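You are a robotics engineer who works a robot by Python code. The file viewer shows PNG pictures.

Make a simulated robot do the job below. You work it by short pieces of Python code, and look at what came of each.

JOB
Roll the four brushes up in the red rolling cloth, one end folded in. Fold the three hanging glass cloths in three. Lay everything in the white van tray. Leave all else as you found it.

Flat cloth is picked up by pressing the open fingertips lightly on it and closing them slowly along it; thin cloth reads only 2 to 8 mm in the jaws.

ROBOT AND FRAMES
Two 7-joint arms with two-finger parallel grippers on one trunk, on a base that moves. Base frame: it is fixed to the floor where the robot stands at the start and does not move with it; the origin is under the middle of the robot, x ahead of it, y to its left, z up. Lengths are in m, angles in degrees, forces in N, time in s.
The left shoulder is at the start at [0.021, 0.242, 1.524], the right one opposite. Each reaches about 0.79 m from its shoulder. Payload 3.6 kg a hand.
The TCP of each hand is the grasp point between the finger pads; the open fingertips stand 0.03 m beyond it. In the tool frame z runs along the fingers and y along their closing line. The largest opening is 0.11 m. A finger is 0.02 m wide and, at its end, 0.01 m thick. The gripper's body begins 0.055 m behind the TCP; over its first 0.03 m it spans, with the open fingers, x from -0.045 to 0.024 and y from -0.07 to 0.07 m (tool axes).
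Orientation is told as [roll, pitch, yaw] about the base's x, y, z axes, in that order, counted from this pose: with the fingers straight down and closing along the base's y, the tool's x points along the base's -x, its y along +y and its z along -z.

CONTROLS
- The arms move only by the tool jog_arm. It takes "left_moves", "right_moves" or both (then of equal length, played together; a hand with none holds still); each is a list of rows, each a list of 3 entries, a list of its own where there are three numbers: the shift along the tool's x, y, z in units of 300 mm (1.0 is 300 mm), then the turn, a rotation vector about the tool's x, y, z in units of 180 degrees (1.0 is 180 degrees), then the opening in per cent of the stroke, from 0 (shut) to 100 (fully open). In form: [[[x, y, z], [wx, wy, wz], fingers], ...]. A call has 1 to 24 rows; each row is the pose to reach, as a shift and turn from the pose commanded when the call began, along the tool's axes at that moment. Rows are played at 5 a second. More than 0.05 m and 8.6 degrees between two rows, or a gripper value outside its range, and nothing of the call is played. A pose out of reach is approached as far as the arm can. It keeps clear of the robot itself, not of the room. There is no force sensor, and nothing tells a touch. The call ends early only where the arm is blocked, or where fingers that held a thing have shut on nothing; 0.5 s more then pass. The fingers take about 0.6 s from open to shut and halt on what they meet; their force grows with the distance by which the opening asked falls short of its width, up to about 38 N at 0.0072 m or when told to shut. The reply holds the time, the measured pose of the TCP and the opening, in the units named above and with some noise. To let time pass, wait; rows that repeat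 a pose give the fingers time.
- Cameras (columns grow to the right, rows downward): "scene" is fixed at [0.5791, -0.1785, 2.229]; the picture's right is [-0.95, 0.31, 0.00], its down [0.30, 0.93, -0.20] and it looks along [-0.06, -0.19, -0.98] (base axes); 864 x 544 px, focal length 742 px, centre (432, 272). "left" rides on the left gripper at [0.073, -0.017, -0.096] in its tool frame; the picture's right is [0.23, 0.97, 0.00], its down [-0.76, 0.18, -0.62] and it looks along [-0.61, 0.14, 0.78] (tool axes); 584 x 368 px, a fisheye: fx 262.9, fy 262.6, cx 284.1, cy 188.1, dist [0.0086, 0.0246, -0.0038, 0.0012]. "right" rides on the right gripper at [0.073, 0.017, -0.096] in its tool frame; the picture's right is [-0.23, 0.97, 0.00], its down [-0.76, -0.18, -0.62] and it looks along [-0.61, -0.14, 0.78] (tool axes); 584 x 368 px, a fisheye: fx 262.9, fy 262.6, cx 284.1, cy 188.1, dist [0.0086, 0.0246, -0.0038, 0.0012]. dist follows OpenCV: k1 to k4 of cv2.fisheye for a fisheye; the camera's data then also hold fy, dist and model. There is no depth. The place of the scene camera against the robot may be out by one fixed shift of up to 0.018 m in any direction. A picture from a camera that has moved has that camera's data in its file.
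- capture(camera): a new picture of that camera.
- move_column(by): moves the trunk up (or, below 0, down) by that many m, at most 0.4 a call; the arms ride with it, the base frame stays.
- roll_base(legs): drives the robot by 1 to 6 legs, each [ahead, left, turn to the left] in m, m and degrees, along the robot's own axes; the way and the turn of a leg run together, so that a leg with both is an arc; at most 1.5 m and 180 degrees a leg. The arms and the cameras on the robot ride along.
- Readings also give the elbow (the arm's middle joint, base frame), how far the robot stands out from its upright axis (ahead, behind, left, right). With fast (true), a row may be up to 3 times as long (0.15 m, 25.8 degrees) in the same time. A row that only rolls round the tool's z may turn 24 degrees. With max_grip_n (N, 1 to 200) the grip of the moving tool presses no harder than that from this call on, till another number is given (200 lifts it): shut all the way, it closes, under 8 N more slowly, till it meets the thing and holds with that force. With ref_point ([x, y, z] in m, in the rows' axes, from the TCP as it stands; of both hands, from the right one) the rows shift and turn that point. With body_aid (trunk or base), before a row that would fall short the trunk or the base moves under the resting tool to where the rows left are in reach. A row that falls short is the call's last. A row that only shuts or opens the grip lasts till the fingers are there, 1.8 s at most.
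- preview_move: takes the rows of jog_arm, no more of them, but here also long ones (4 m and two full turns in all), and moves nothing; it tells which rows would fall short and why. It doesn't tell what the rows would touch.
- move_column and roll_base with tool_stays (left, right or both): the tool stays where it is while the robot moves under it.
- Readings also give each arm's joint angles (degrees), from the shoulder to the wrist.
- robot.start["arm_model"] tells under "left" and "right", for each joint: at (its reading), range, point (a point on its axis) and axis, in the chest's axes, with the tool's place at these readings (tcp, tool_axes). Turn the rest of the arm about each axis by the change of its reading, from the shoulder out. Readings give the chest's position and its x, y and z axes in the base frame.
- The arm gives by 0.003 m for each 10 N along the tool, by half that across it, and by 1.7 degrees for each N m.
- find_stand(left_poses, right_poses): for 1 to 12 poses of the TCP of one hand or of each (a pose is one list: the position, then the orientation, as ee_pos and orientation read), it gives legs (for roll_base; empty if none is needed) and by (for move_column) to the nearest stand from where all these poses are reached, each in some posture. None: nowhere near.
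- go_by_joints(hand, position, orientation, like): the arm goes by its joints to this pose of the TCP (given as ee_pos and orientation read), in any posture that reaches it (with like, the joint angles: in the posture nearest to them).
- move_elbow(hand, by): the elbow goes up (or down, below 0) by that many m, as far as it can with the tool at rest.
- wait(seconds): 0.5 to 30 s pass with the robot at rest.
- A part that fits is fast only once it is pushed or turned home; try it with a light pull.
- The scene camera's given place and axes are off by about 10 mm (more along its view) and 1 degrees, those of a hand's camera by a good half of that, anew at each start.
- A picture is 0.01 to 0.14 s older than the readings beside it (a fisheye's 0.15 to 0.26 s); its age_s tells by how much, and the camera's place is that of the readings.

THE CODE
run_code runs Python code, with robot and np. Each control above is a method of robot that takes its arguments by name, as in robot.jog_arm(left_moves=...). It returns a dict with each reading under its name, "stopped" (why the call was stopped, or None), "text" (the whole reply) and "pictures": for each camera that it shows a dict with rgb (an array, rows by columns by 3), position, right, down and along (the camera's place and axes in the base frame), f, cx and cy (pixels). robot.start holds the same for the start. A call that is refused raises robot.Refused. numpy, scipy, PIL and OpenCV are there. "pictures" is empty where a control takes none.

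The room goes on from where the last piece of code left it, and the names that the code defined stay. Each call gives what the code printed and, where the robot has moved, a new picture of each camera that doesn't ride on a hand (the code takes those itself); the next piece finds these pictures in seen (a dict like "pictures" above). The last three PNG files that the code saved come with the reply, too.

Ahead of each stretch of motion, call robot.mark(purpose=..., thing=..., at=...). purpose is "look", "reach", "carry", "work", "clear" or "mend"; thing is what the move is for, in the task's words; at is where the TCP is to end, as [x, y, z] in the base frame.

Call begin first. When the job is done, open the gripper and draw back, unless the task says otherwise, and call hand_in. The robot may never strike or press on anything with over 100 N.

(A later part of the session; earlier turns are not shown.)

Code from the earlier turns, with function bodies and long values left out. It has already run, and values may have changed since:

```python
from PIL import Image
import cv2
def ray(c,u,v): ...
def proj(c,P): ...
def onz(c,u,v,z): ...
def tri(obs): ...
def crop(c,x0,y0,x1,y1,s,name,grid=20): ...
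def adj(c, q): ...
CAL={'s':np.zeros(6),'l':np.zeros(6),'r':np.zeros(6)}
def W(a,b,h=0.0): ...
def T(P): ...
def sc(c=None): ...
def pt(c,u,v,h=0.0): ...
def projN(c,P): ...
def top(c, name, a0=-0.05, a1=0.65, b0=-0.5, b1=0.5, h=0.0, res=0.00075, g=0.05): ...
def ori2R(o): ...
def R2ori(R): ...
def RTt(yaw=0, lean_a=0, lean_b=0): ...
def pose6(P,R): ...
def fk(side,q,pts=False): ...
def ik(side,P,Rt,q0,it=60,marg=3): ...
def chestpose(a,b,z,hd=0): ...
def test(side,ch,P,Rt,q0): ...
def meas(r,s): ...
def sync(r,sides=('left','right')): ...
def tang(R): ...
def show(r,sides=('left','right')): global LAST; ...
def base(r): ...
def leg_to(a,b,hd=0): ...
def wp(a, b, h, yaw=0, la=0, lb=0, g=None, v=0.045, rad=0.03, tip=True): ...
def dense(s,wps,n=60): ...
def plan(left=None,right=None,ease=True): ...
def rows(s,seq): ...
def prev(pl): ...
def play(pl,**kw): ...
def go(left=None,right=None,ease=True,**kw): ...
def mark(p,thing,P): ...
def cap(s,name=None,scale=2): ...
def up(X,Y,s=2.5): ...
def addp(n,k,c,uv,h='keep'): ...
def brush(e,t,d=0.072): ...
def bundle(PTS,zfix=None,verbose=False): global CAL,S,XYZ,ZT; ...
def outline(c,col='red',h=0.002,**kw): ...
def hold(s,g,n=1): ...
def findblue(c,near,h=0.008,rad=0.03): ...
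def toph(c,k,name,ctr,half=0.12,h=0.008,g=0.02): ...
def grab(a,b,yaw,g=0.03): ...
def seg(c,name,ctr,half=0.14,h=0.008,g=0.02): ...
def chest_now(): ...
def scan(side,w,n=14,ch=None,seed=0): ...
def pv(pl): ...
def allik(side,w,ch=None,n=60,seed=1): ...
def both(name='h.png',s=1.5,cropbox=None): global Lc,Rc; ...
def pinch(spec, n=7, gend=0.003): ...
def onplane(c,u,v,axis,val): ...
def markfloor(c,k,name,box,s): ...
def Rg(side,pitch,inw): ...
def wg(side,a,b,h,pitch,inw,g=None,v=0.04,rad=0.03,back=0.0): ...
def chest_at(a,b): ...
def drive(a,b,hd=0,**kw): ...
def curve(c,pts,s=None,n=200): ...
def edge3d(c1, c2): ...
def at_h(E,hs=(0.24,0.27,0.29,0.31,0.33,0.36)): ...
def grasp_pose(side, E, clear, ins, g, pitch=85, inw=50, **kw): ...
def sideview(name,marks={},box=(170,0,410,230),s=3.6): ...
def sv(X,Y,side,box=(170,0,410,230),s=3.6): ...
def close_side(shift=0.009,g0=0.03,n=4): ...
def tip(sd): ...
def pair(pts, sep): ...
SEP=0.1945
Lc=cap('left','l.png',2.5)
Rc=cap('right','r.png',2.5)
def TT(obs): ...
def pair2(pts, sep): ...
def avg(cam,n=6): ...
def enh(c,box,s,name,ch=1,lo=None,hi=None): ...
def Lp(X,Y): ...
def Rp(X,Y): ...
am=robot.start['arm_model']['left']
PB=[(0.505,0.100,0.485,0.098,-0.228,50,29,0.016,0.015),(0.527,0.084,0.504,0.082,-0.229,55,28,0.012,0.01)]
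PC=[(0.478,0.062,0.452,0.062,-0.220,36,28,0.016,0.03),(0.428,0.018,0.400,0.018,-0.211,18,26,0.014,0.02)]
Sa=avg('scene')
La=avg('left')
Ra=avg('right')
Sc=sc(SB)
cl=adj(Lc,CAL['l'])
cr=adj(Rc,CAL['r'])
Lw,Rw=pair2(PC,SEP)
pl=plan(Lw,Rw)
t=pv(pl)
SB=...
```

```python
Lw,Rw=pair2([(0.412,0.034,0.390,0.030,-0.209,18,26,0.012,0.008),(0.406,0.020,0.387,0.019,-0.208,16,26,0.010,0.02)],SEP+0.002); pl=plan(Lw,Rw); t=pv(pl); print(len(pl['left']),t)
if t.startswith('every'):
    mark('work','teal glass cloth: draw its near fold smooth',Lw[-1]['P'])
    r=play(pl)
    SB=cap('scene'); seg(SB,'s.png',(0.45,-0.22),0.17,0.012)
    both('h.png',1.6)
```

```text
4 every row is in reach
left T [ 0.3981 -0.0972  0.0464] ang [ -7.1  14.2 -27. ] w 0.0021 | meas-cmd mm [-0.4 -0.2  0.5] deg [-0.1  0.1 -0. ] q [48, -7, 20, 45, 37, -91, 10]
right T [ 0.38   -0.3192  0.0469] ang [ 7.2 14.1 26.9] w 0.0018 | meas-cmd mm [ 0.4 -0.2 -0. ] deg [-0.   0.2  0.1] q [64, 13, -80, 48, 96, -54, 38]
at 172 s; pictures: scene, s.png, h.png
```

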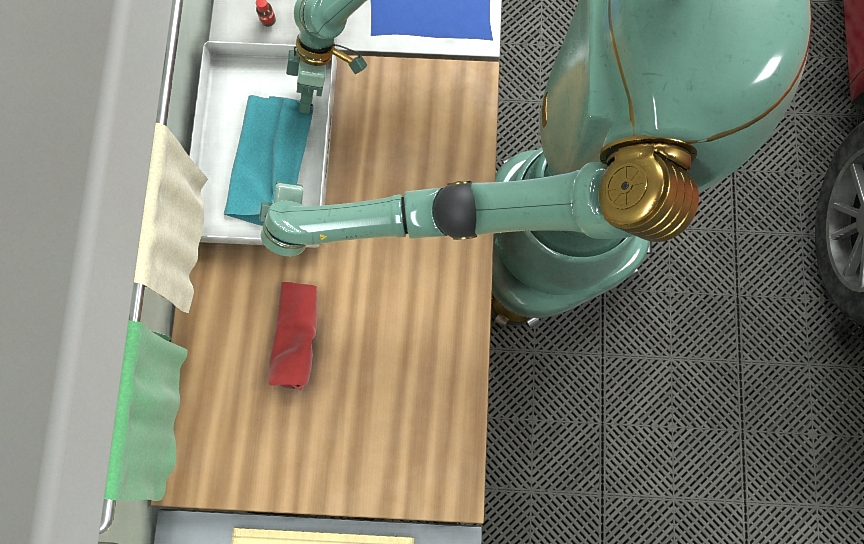

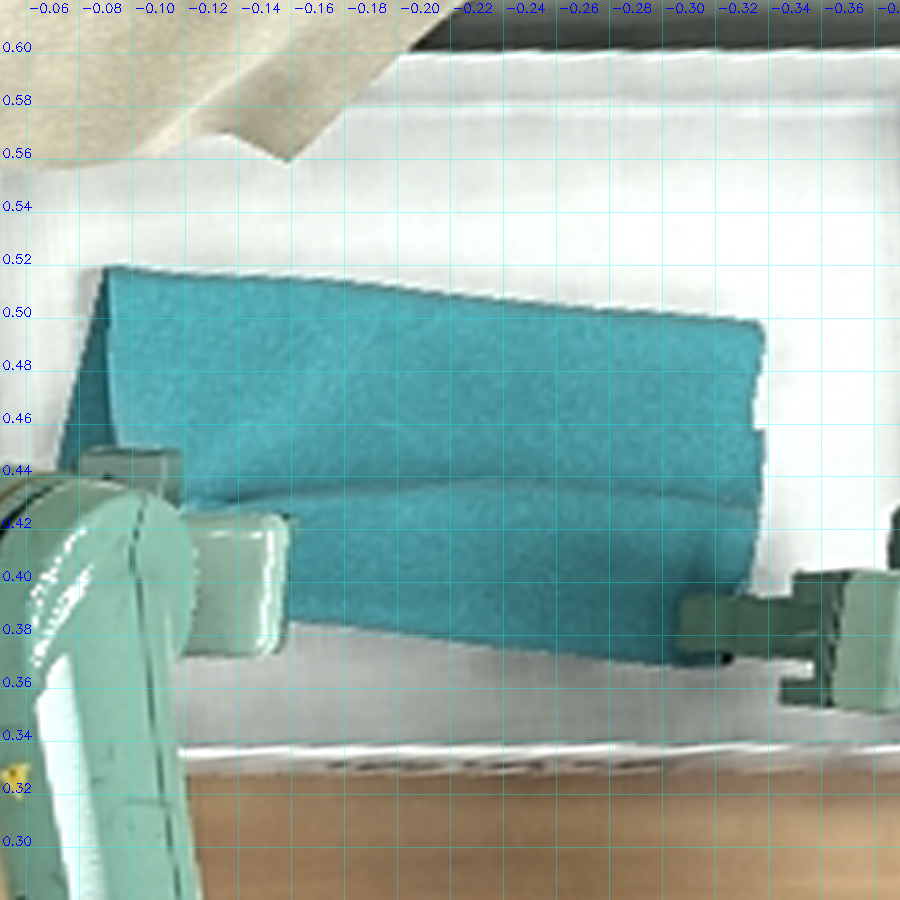

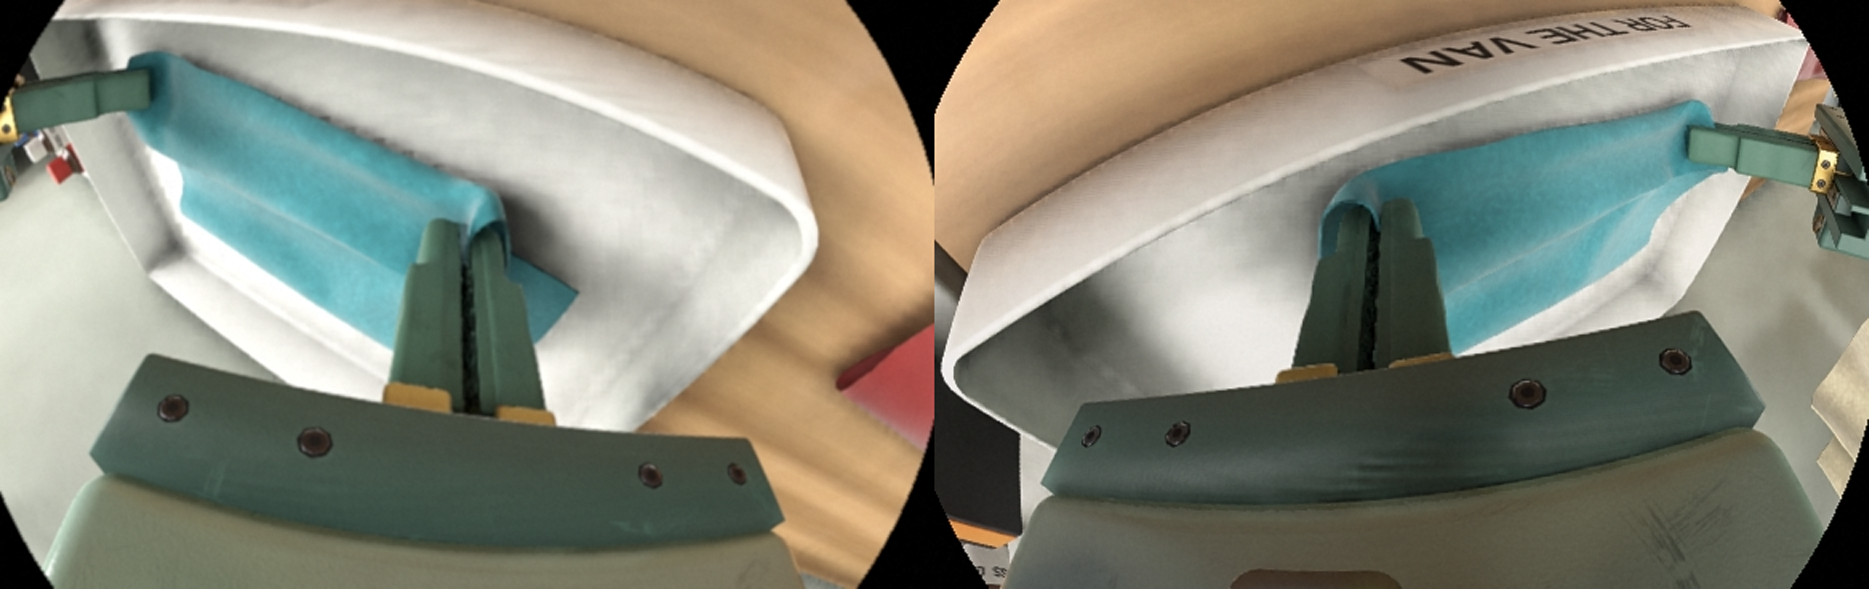

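```python
def release(pitch,inw,g=0.018,up_=0.11):
    out={}
    for sd,sg in (('left',1),('right',-1)):
        a,b,h=tip(sd)
        out[sd]=[wg(sd,a,b+sg*0.004,h+0.002,pitch,inw,g=g,v=0.003,rad=0.002),
                 wg(sd,a,b+sg*0.020,h+0.013,pitch,inw+2,g=g,v=0.012,rad=0.01),
                 wg(sd,a,b+sg*0.042,h+0.040,pitch+4,inw+4,g=g+0.004,v=0.02,rad=0.02),
                 wg(sd,a,b+sg*0.062,h+up_,pitch+14,inw+8,g=0.026,v=0.035,rad=0.02)]
    return out['left'],out['right']
Lw,Rw=release(16,26); pl=plan(Lw,Rw); t=pv(pl); print(len(pl['left']),t,[round(x[2],4) for x in pl['left']])
if t.startswith('every'):
    mark('clear','teal glass cloth',Lw[-1]['P'])
    r=play(pl)
    SB=cap('scene'); seg(SB,'s.png',(0.45,-0.22),0.17,0.012)
    both('h.png',1.6)
```

```text
8 every row is in reach [0.0059, 0.0178, 0.018, 0.0187, 0.021, 0.0231, 0.025, 0.026]
left T [ 0.3927 -0.0322  0.1523] ang [-18.   24.3 -37.7] w 0.0266 | meas-cmd mm [-0.8 -0.8  0.8] deg [ 0.3  0.1 -0.2] q [45, -8, 31, 72, 56, -115, 9]
right T [ 0.3751 -0.3854  0.1525] ang [17.8 24.3 37.9] w 0.0248 | meas-cmd mm [ 0.5 -0.8 -0. ] deg [-0.   0.2  0.1] q [65, 36, -75, 80, 93, -47, 38]
at 174 s; pictures: scene, s.png, h.png
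```

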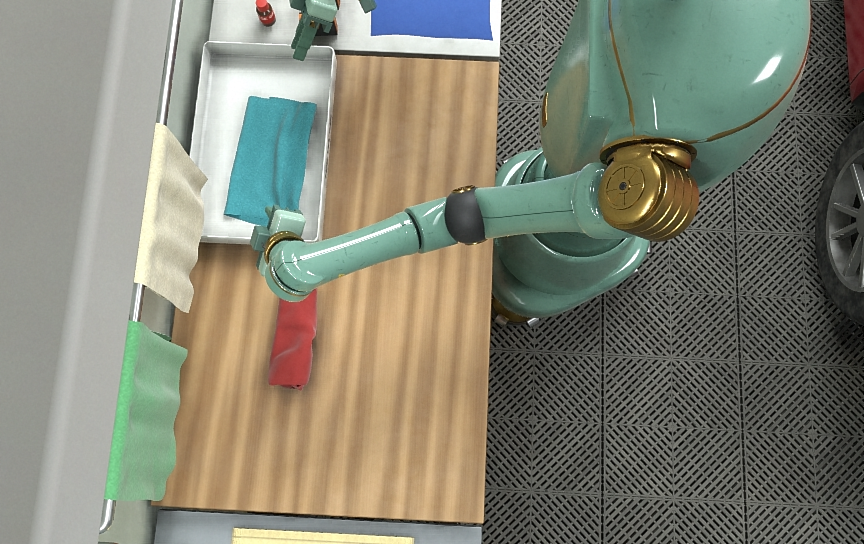

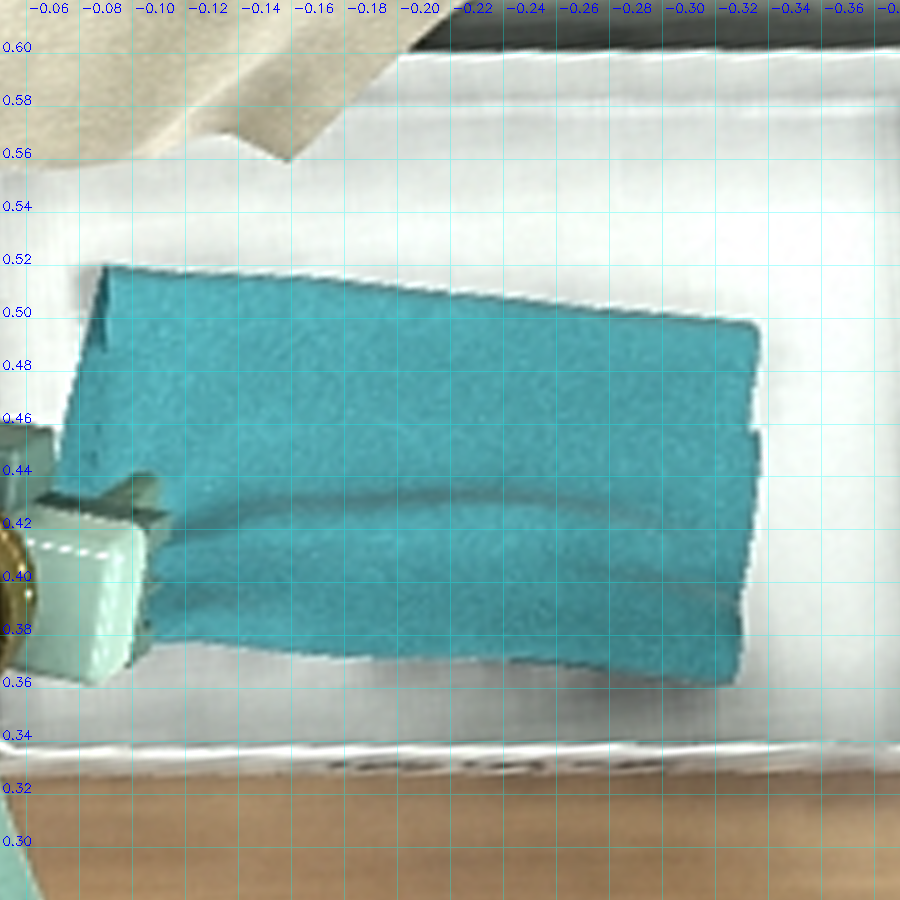

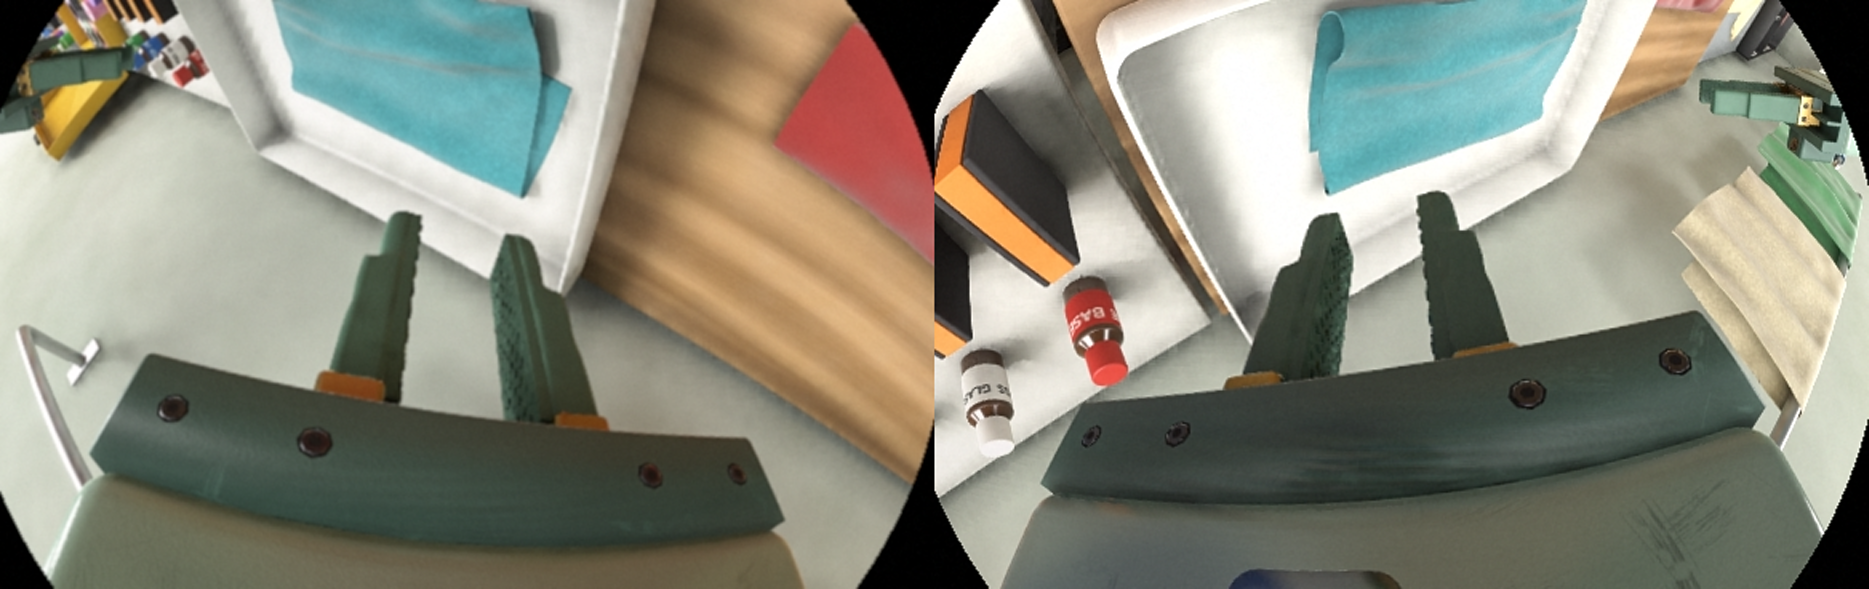

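```python
cl=adj(Lc,CAL['l']); cr=adj(Rc,CAL['r']); Sc=sc(SB)
print('near right loop',TT([(cr,*up(1340-934.4,14,1.6)),(Sc,315,103)]),'far right',TT([(cr,*up(1330-934.4,194,1.6)),(Sc,248,96)]),'far left',TT([(cl,*up(523,197,1.6)),(Sc,224,214)]))
print(am['range'])
D=0.262
Lw=[wg('left',0.40,-0.05,0.22,55,42,g=0.03,v=0.045),wg('left',0.505,0.120-D,0.305,85,50,g=0.034,back=0.10,v=0.045)]
Rw=[wg('right',0.39,-0.40,0.22,55,42,g=0.03,v=0.045),wg('right',0.505,-0.1155-D,0.305,85,50,g=0.034,back=0.10,v=0.045)]
pl=plan(Lw,Rw); print(len(pl['left']),pv(pl))
```

```text
near right loop (array([ 0.3614, -0.3223,  0.0248]), [0.0005, 0.0005]) far right (array([ 0.4949, -0.3298,  0.0218]), [0.0015, 0.0015]) far left (array([ 0.5197, -0.0882,  0.0091]), [0.0021, 0.0021])
[[-66.0, 170.0], [-23.0, 147.0], [-147.0, 147.0], [2.0, 144.0], [-164.0, 164.0], [-164.0, 164.0], [-172.0, 172.0]]
8 every row is in reach
at 174 s; pictures: scene
```

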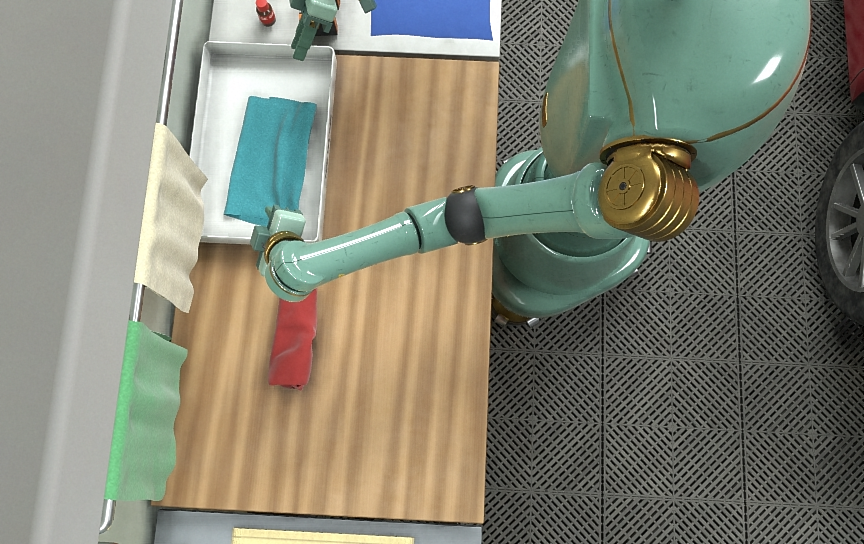

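```python
mark('reach','cream glass cloth',W(0.441,0.197,0.31))
r=play(pl)
r=drive(-0.217,0.004,0)
print(tip('left'),tip('right'))
SB=cap('scene'); Lc=avg('left',3); Rc=avg('right',3)
for c,n in ((Lc,'l.png'),(Rc,'r.png')): Image.fromarray(np.clip(cv2.resize(c['rgb'],None,fx=2.5,fy=2.5,interpolation=cv2.INTER_CUBIC),0,255).astype(np.uint8)).save(n)
```

```text
left T [ 0.4212 -0.0429  0.3129] ang [-83.7  39.9 -86.1] w 0.0325 | meas-cmd mm [-0.6 -0.5  0.6] deg [-0.1 -0.2  0.1] q [49, -10, 40, 79, 86, -107, -34]
right T [ 0.422  -0.4778  0.3121] ang [83.4 39.8 85.8] w 0.0322 | meas-cmd mm [ 0.3 -0.7 -0.2] deg [ 0.   0.1 -0. ] q [47, 38, -34, 77, 131, -42, -53]
left T [0.4201 0.2247 0.3127] ang [-83.4  40.6 -85.8] w 0.0325 | meas-cmd mm [0. 0. 0.] deg [0. 0. 0.] q [49, -10, 40, 79, 85, -107, -34]
right T [ 0.4247 -0.2106  0.3119] ang [83.3 39.2 85.7] w 0.0322 | meas-cmd mm [0. 0. 0.] deg [0. 0. 0.] q [47, 38, -34, 77, 131, -42, -53]
base T [-0.2176  0.0035] hd 0.2 chest [-0.1884  0.0027  0.4628] 1.2834 out [0.68, 0.29, 0.42, 0.5] t 178.4
[0.4396 0.202  0.311 ] [ 0.4437 -0.1875  0.3102]
at 178 s; pictures: scene, l.png, r.png
```

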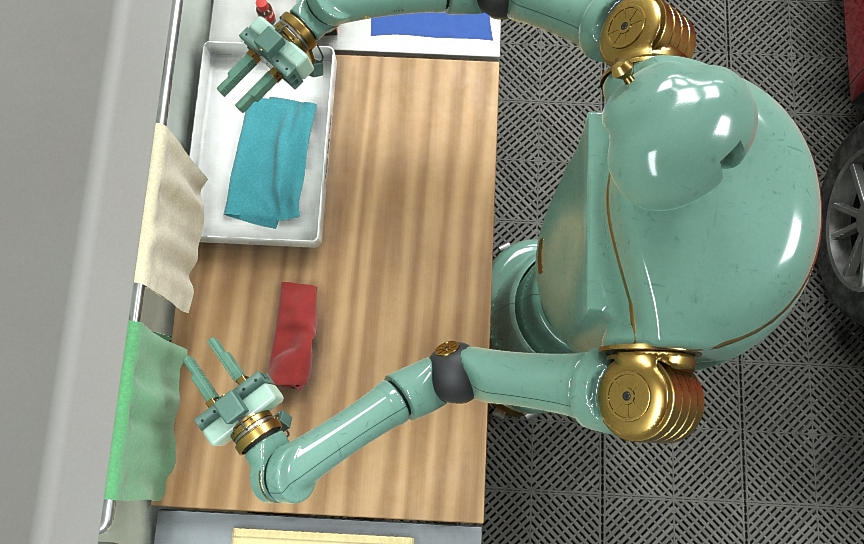

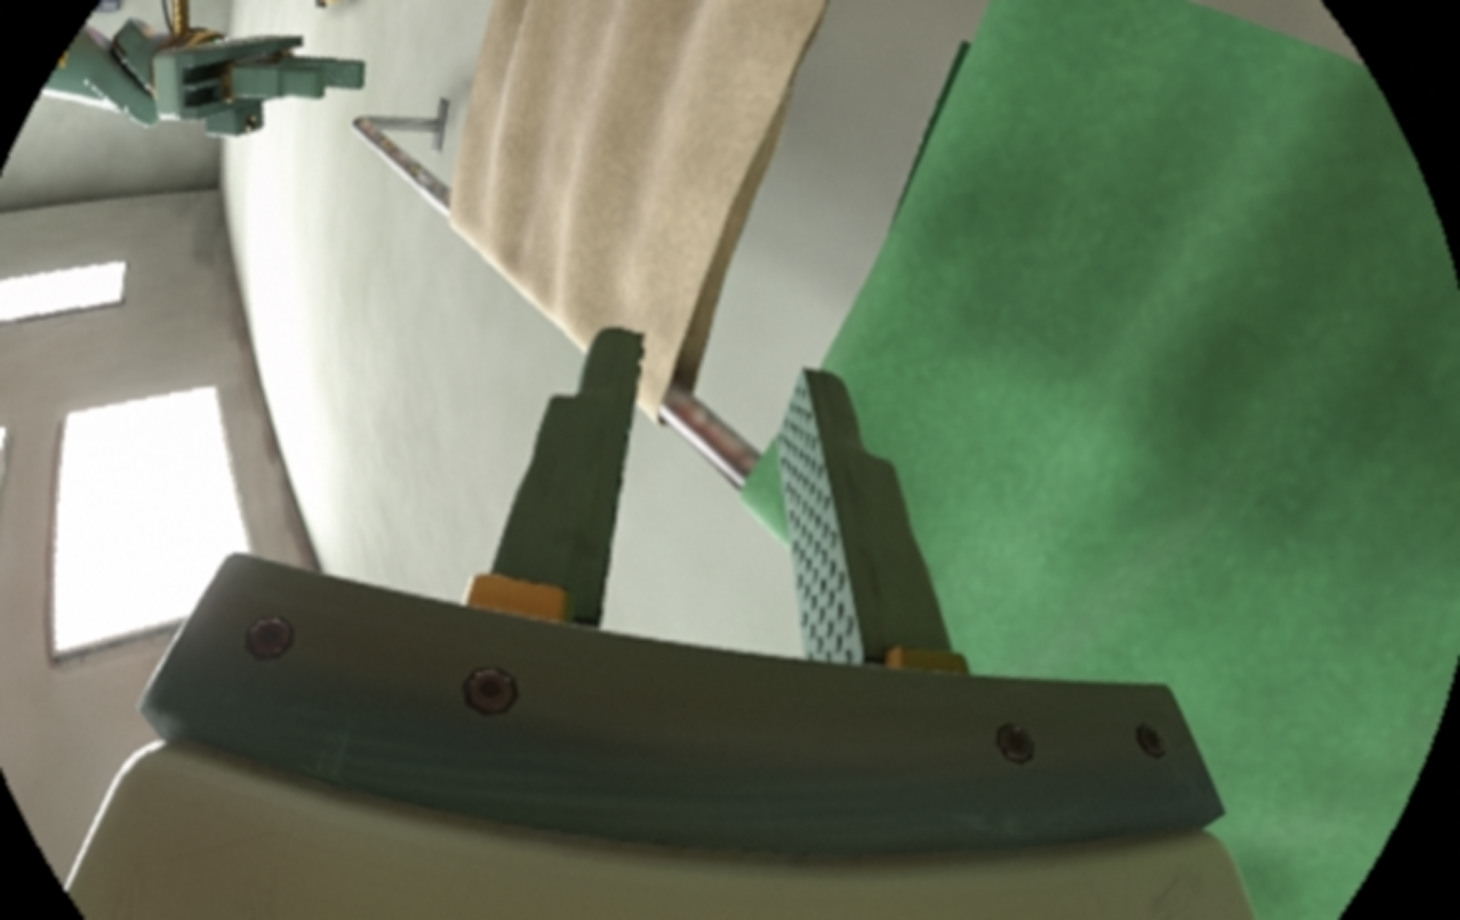

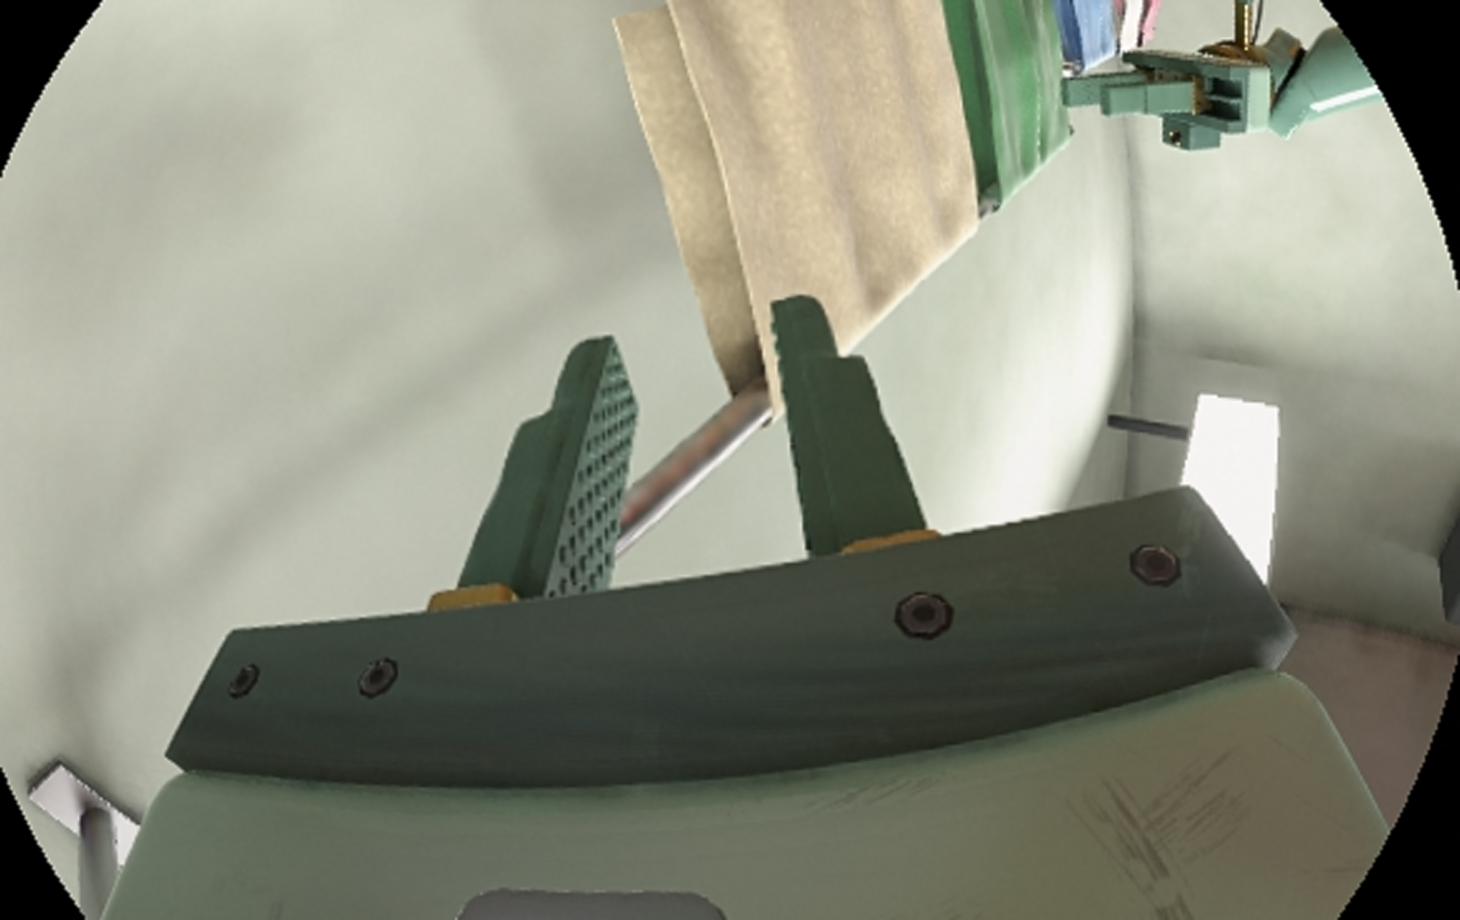

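```python
def u8(c): d=dict(c); d['rgb']=np.clip(c['rgb'],0,255).astype(np.uint8); return d
Sa=avg('scene',4)
crop(u8(Lc),165,0,345,180,7,'l.png',10); crop(u8(Rc),235,0,415,180,7,'r.png',10); crop(u8(Sa),120,110,220,350,5,'s.png',10)
```

```text
at 178 s; pictures: l.png, r.png, s.png
```

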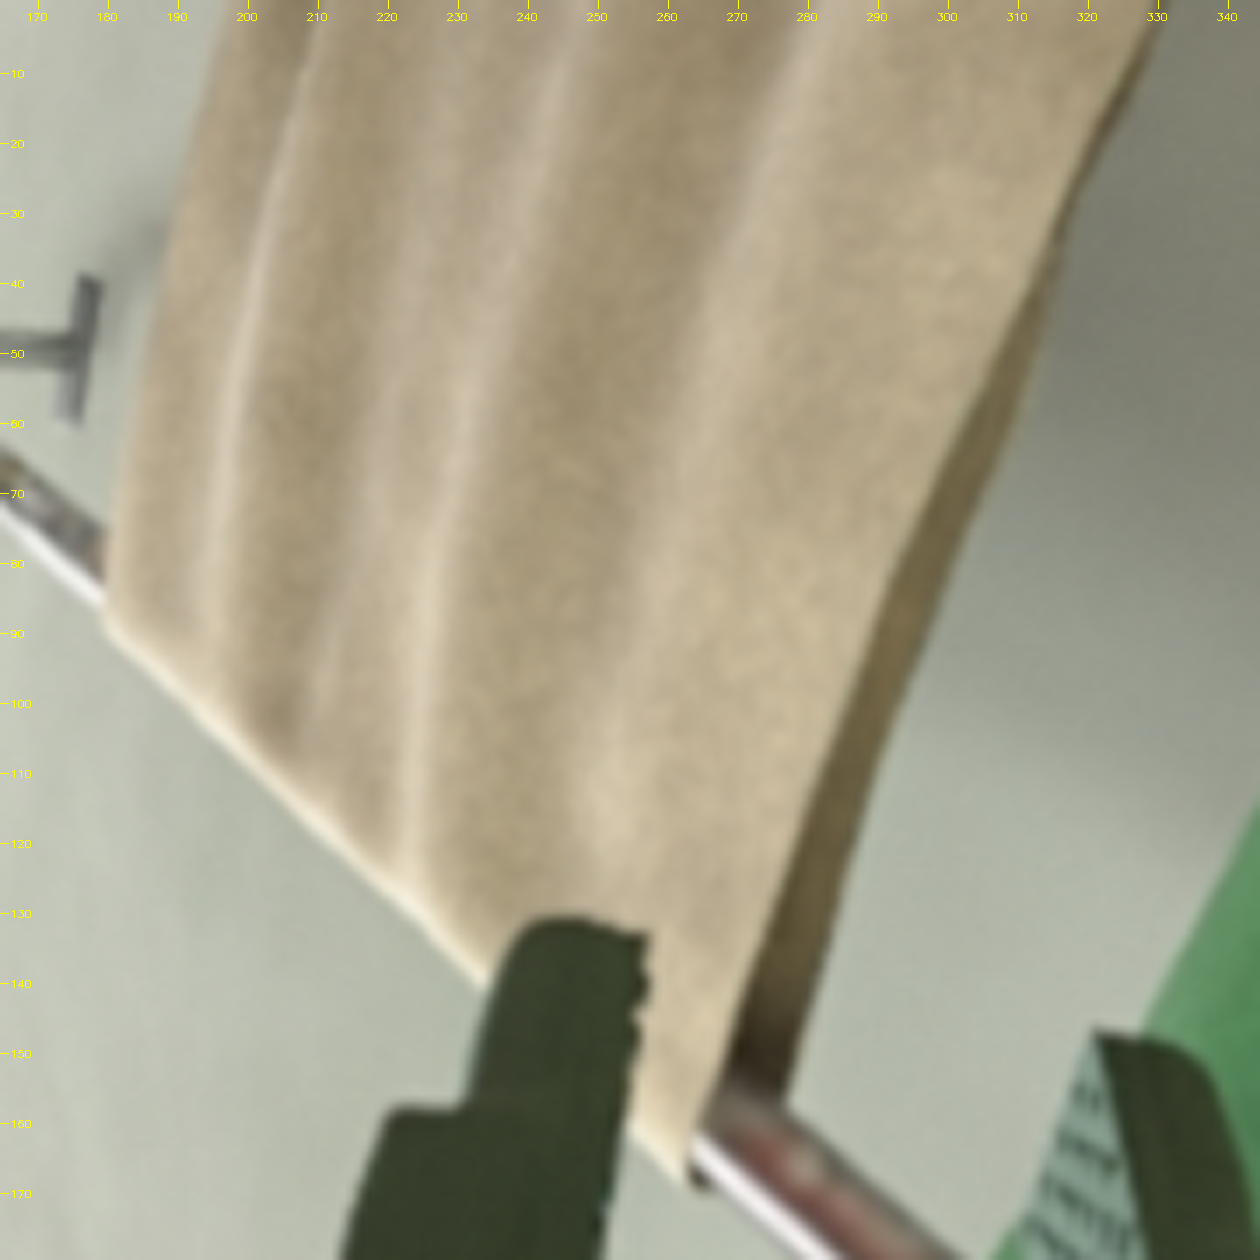

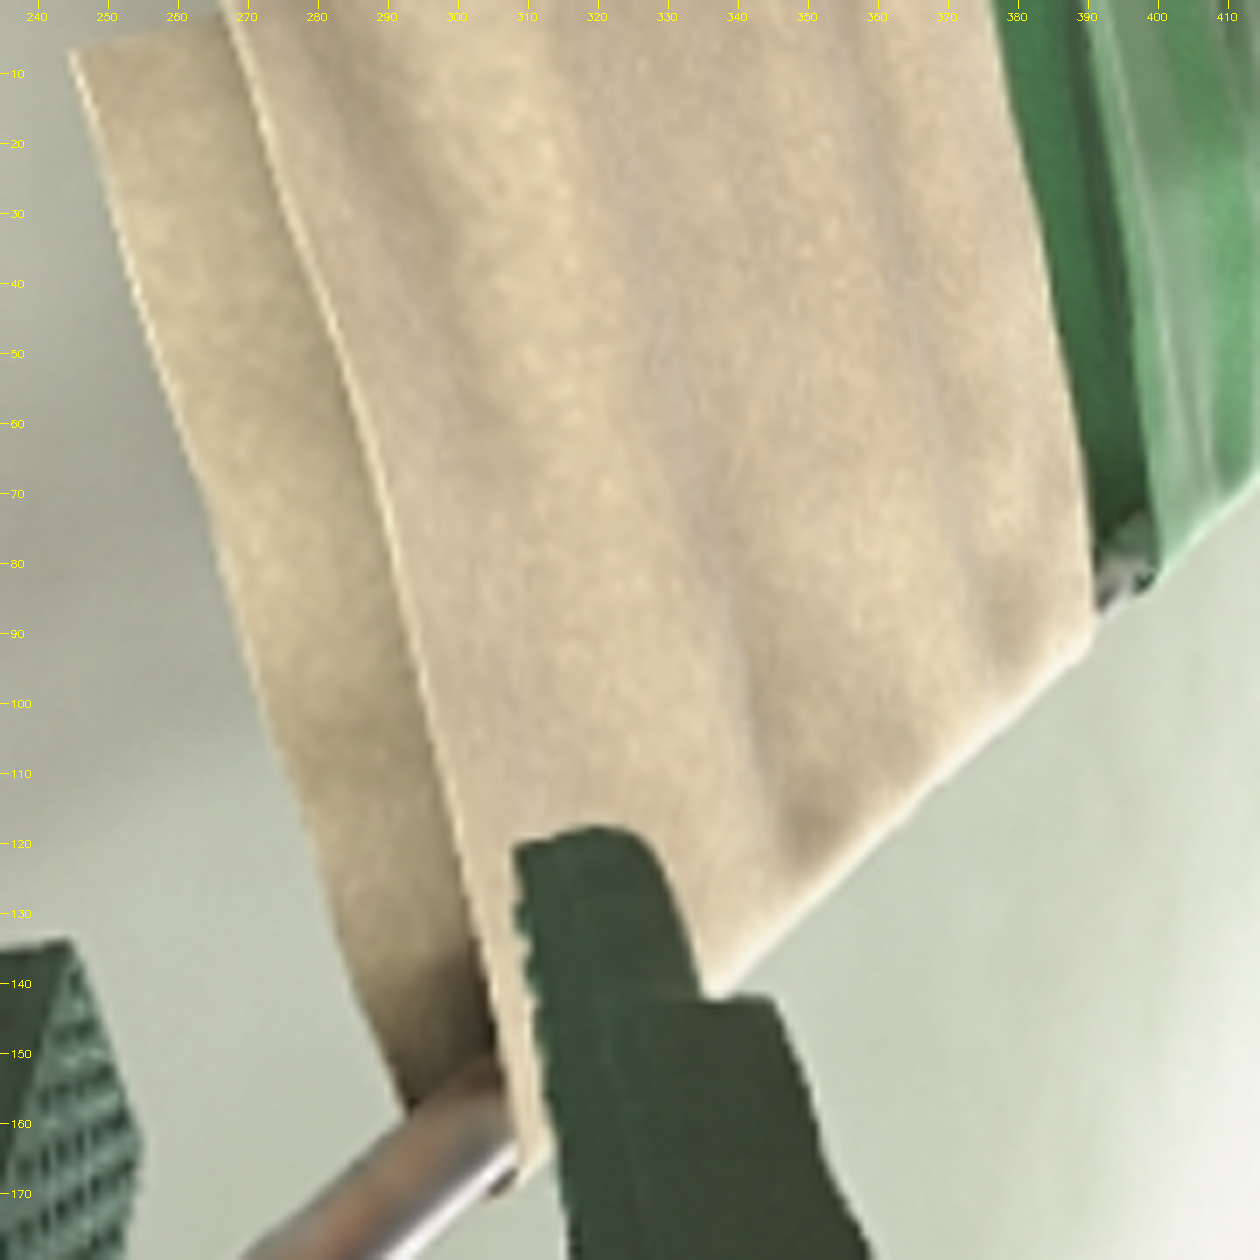

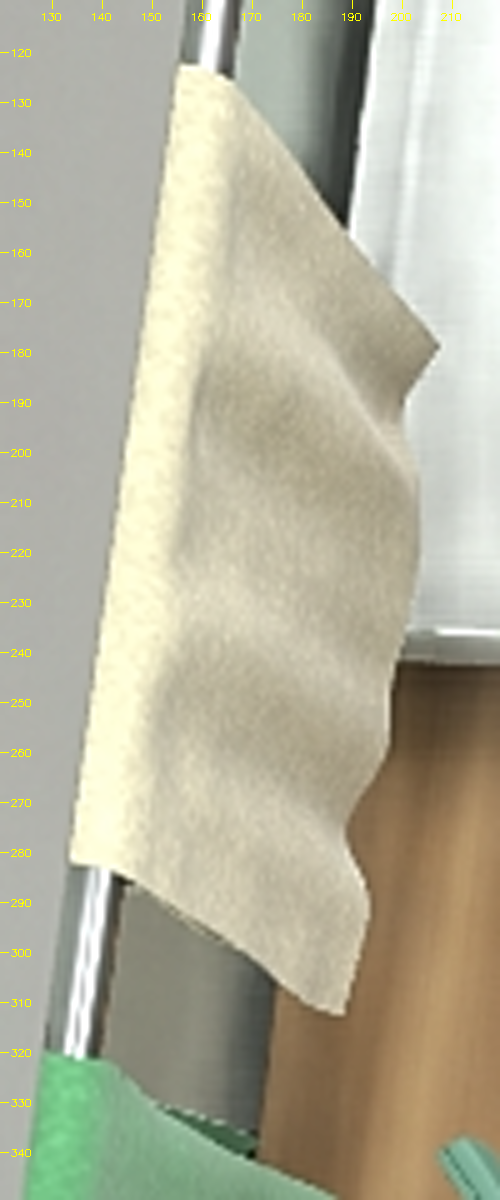

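```python
cl=adj(Lc,CAL['l']); cr=adj(Rc,CAL['r']); Sc=sc(Sa)
def cp(pts,x0,y0,s): return [(x0+(X+.5)/s-.5,y0+(Y+.5)/s-.5) for X,Y in pts]
L_lf=curve(cl,cp([(690,1150),(735,1010),(785,870),(835,720),(890,575),(950,440),(1020,290),(1075,170),(1150,10)],165,0,7))
L_lb=curve(cl,cp([(785,1100),(830,930),(880,760),(945,585),(1020,420),(1065,260),(1090,170),(1160,20)],165,0,7))
L_rf=curve(cl,cp([(102,610),(120,470),(150,330),(185,170),(228,5)],165,0,7))
R_rf=curve(cr,cp([(518,1160),(490,1000),(455,830),(415,650),(375,480),(325,320),(270,160),(220,3)],235,0,7))
R_rb=curve(cr,cp([(410,1110),(340,950),(300,820),(250,680),(200,490),(150,350),(110,210),(68,50)],235,0,7))
R_lf=curve(cr,cp([(1097,620),(1088,500),(1070,390),(1045,260),(1018,130),(992,3)],235,0,7))
S_lf=curve(Sc,cp([(115,870),(170,905),(240,950),(300,998),(345,1015)],120,110,5))
S_rf=curve(Sc,cp([(232,80),(290,155),(350,230),(400,295),(441,347)],120,110,5))
print('left  L+R',at_h(edge3d(L_lf,R_lf)))
print('left  L+S',at_h(edge3d(L_lf,S_lf)))
print('left  R+S',at_h(edge3d(R_lf,S_lf)))
print('right R+L',at_h(edge3d(R_rf,L_rf)))
print('right R+S',at_h(edge3d(R_rf,S_rf)))
print('right L+S',at_h(edge3d(L_rf,S_rf)))
for nm,(o,Dd),b in (('left back',L_lb,0.120),('left back',L_lb,0.115),('left back',L_lb,0.110),('right back',R_rb,-0.1155),('right back',R_rb,-0.12)):
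    E=np.array([o+d*(b-o[1])/d[1] for d in Dd]); print(nm,b,at_h(E), 'end',np.round(E[-1],4))
for a in (0.49,0.5,0.51): print(a,np.round(onplane(Sc,*cp([(441,347)],120,110,5)[0],0,a),4),np.round(onplane(Sc,*cp([(345,1015)],120,110,5)[0],0,a),4))
print(T(cl['position']),T(cr['position']))
```

```text
left  L+R h0.24:(0.5032,0.1349)  h0.27:(0.5025,0.1318)  h0.29:(0.5017,0.1301)  h0.31:(0.5014,0.1294)  h0.33:(0.5012,0.1294)  h0.36:(0.5015,0.1281)
left  L+S h0.24:(0.5233,0.1168)  h0.27:(0.5167,0.1190)  h0.29:(0.5125,0.1203)  h0.31:(0.5117,0.1199)  h0.33:(0.5131,0.1182)  h0.36:(0.5139,0.1165)
left  R+S h0.24:(0.5017,0.1311)  h0.27:(0.5012,0.1286)  h0.29:(0.5006,0.1271)  h0.31:(0.5001,0.1262)  h0.33:(0.4997,0.1255)  h0.36:(0.5000,0.1240)
right R+L h0.27:(0.5032,-0.1001)  h0.29:(0.5030,-0.1006)  h0.31:(0.5033,-0.1022)  h0.33:(0.5035,-0.1040)  h0.36:(0.5044,-0.1063)
right R+S h0.24:(0.5006,-0.1035)  h0.27:(0.4998,-0.1038)  h0.29:(0.4996,-0.1045)  h0.31:(0.5002,-0.1057)  h0.33:(0.5008,-0.1070)  h0.36:(0.5018,-0.1093)
right L+S h0.24:(0.5103,-0.1144)  h0.27:(0.5095,-0.1146)  h0.29:(0.5092,-0.1148)  h0.31:(0.5089,-0.1152)  h0.33:(0.5084,-0.1154)  h0.36:(0.5089,-0.1173)
left back 0.12 h0.24:(0.5234,0.1200)  h0.27:(0.5263,0.1200)  h0.29:(0.5237,0.1200)  h0.31:(0.5227,0.1200)  h0.33:(0.5230,0.1200)  h0.36:(0.5252,0.1200) end [0.5256 0.12   0.2131]
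left back 0.115 h0.24:(0.5291,0.1150)  h0.27:(0.5322,0.1150)  h0.29:(0.5296,0.1150)  h0.31:(0.5284,0.1150)  h0.33:(0.5285,0.1150)  h0.36:(0.5306,0.1150) end [0.5313 0.115  0.2121]
left back 0.11 h0.24:(0.5348,0.1100)  h0.27:(0.5379,0.1100)  h0.29:(0.5354,0.1100)  h0.31:(0.5342,0.1100)  h0.33:(0.5340,0.1100)  h0.36:(0.5360,0.1100) end [0.5371 0.11   0.2111]
right back -0.1155 h0.24:(0.5164,-0.1155)  h0.27:(0.5179,-0.1155)  h0.29:(0.5186,-0.1155)  h0.31:(0.5201,-0.1155)  h0.33:(0.5197,-0.1155)  h0.36:(0.5184,-0.1155) end [ 0.5146 -0.1155  0.2227]
right back -0.12 h0.24:(0.5115,-0.1200)  h0.27:(0.5130,-0.1200)  h0.29:(0.5138,-0.1200)  h0.31:(0.5151,-0.1200)  h0.33:(0.5148,-0.1200)  h0.36:(0.5130,-0.1200) end [ 0.5097 -0.12    0.2236]
0.49 [ 0.49   -0.0908  0.2153] [0.49   0.1348 0.2264]
0.5 [ 0.5    -0.1007  0.1854] [0.5    0.1307 0.1968]
0.51 [ 0.51   -0.1106  0.1555] [0.51   0.1266 0.1672]
[0.3383 0.2832 0.2456] [ 0.3435 -0.275   0.2535]
at 178 s; pictures: none, as the robot has not moved
```

```python
EL=(0.5013,0.1294,0.317); ER=(0.5033,-0.1018,0.305+0.002)
Lw=[grasp_pose('left',EL,0.005,-0.014,0.03,v=0.03)]; Rw=[grasp_pose('right',ER,0.005,-0.014,0.03,v=0.03)]
pl=plan(Lw,Rw); t=pv(pl); print(len(pl['left']),t)
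if t.startswith('every'):
    mark('reach','cream glass cloth',Lw[-1]['P'])
    r=play(pl)
    Lc,Rc=sideview('v.png',{'left':[EL],'right':[ER]})
```

```text
5 every row is in reach
left T [0.4653 0.1564 0.3198] ang [-83.6  39.9 -86. ] w 0.0294 | meas-cmd mm [-0.2 -0.3 -0.3] deg [-0.1 -0.1  0.1] q [54, -12, 34, 67, 77, -92, -42]
right T [ 0.467  -0.1287  0.3102] ang [83.1 39.9 85.3] w 0.0294 | meas-cmd mm [-0.4  0.4  0.1] deg [-0.2  0.3 -0.1] q [55, 26, -39, 67, 122, -36, -52]
at 181 s; pictures: scene, v.png
```

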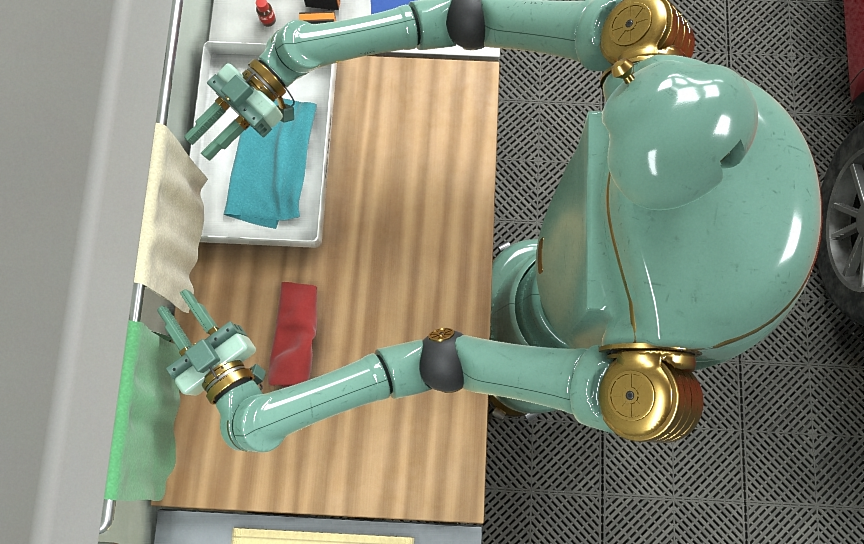

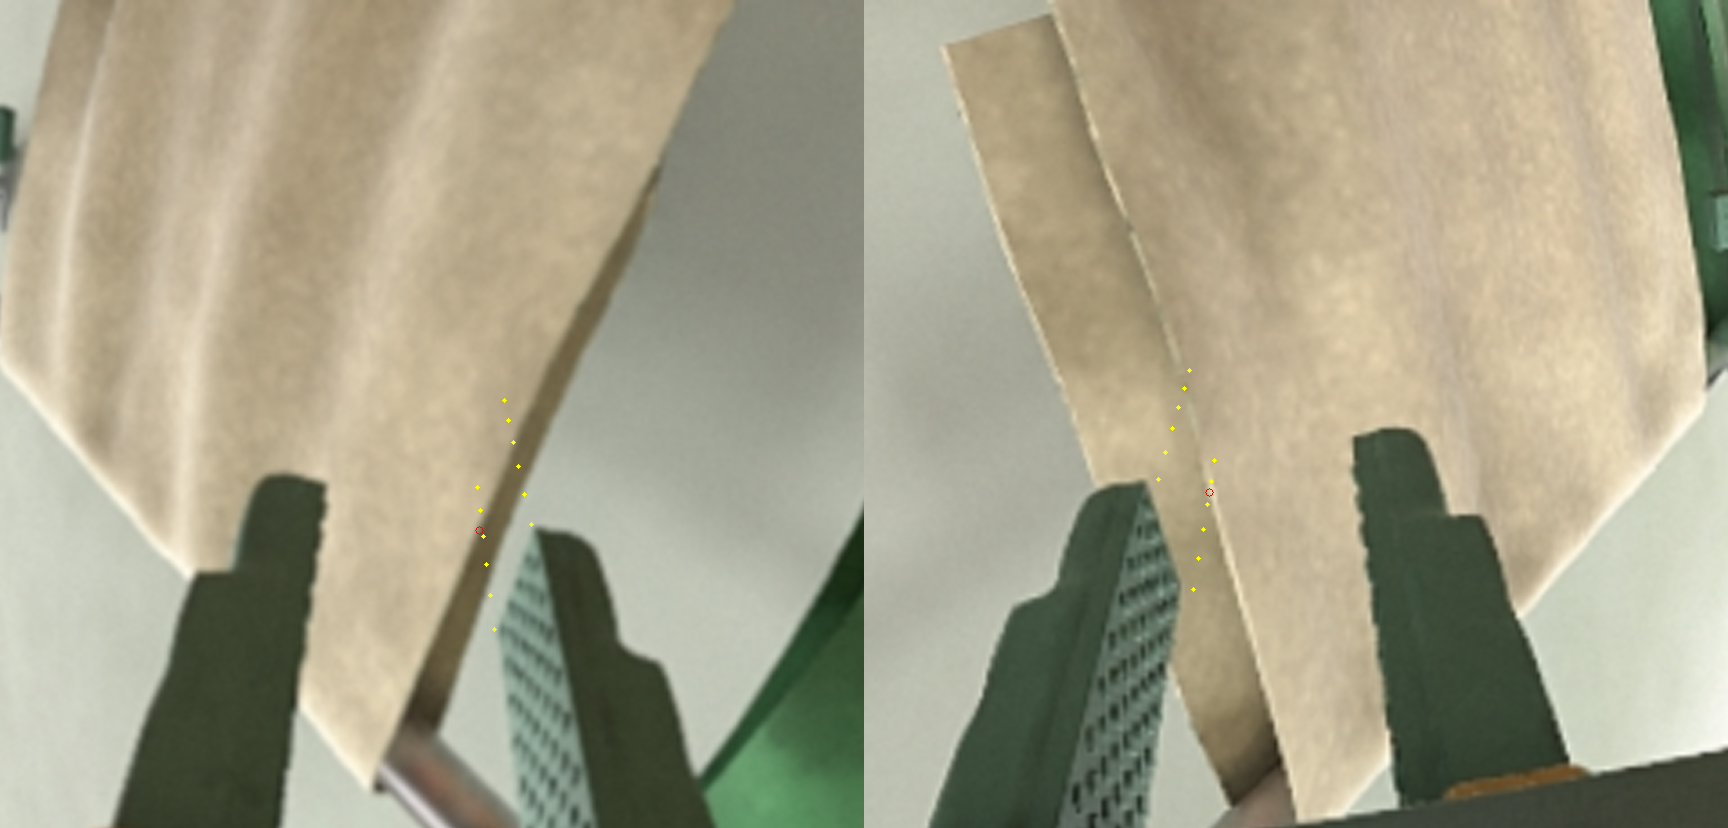

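```python
Lw=[grasp_pose('left',EL,0.0038,0.018,0.03,v=0.012)]; Rw=[grasp_pose('right',ER,0.004,0.018,0.03,v=0.012)]
pl=plan(Lw,Rw); t=pv(pl); print(len(pl['left']),t)
if t.startswith('every'):
    mark('reach','cream glass cloth',Lw[-1]['P'])
    r=play(pl)
    Lc,Rc=sideview('v.png',{'left':[EL],'right':[ER]})
    SB=cap('scene'); crop(SB,130,90,240,360,4,'s.png')
```

```text
4 every row is in reach
left T [0.4849 0.1306 0.3189] ang [-83.6  39.8 -86. ] w 0.0294 | meas-cmd mm [-0.2 -0.8  0.5] deg [-0.1 -0.1  0. ] q [56, -13, 33, 60, 74, -85, -48]
right T [ 0.4871 -0.1046  0.3089] ang [83.2 39.9 85.4] w 0.0294 | meas-cmd mm [-0.1 -0.6  0.5] deg [-0.2  0.2 -0.1] q [58, 20, -39, 59, 122, -38, -56]
at 182 s; pictures: scene, v.png, s.png
```

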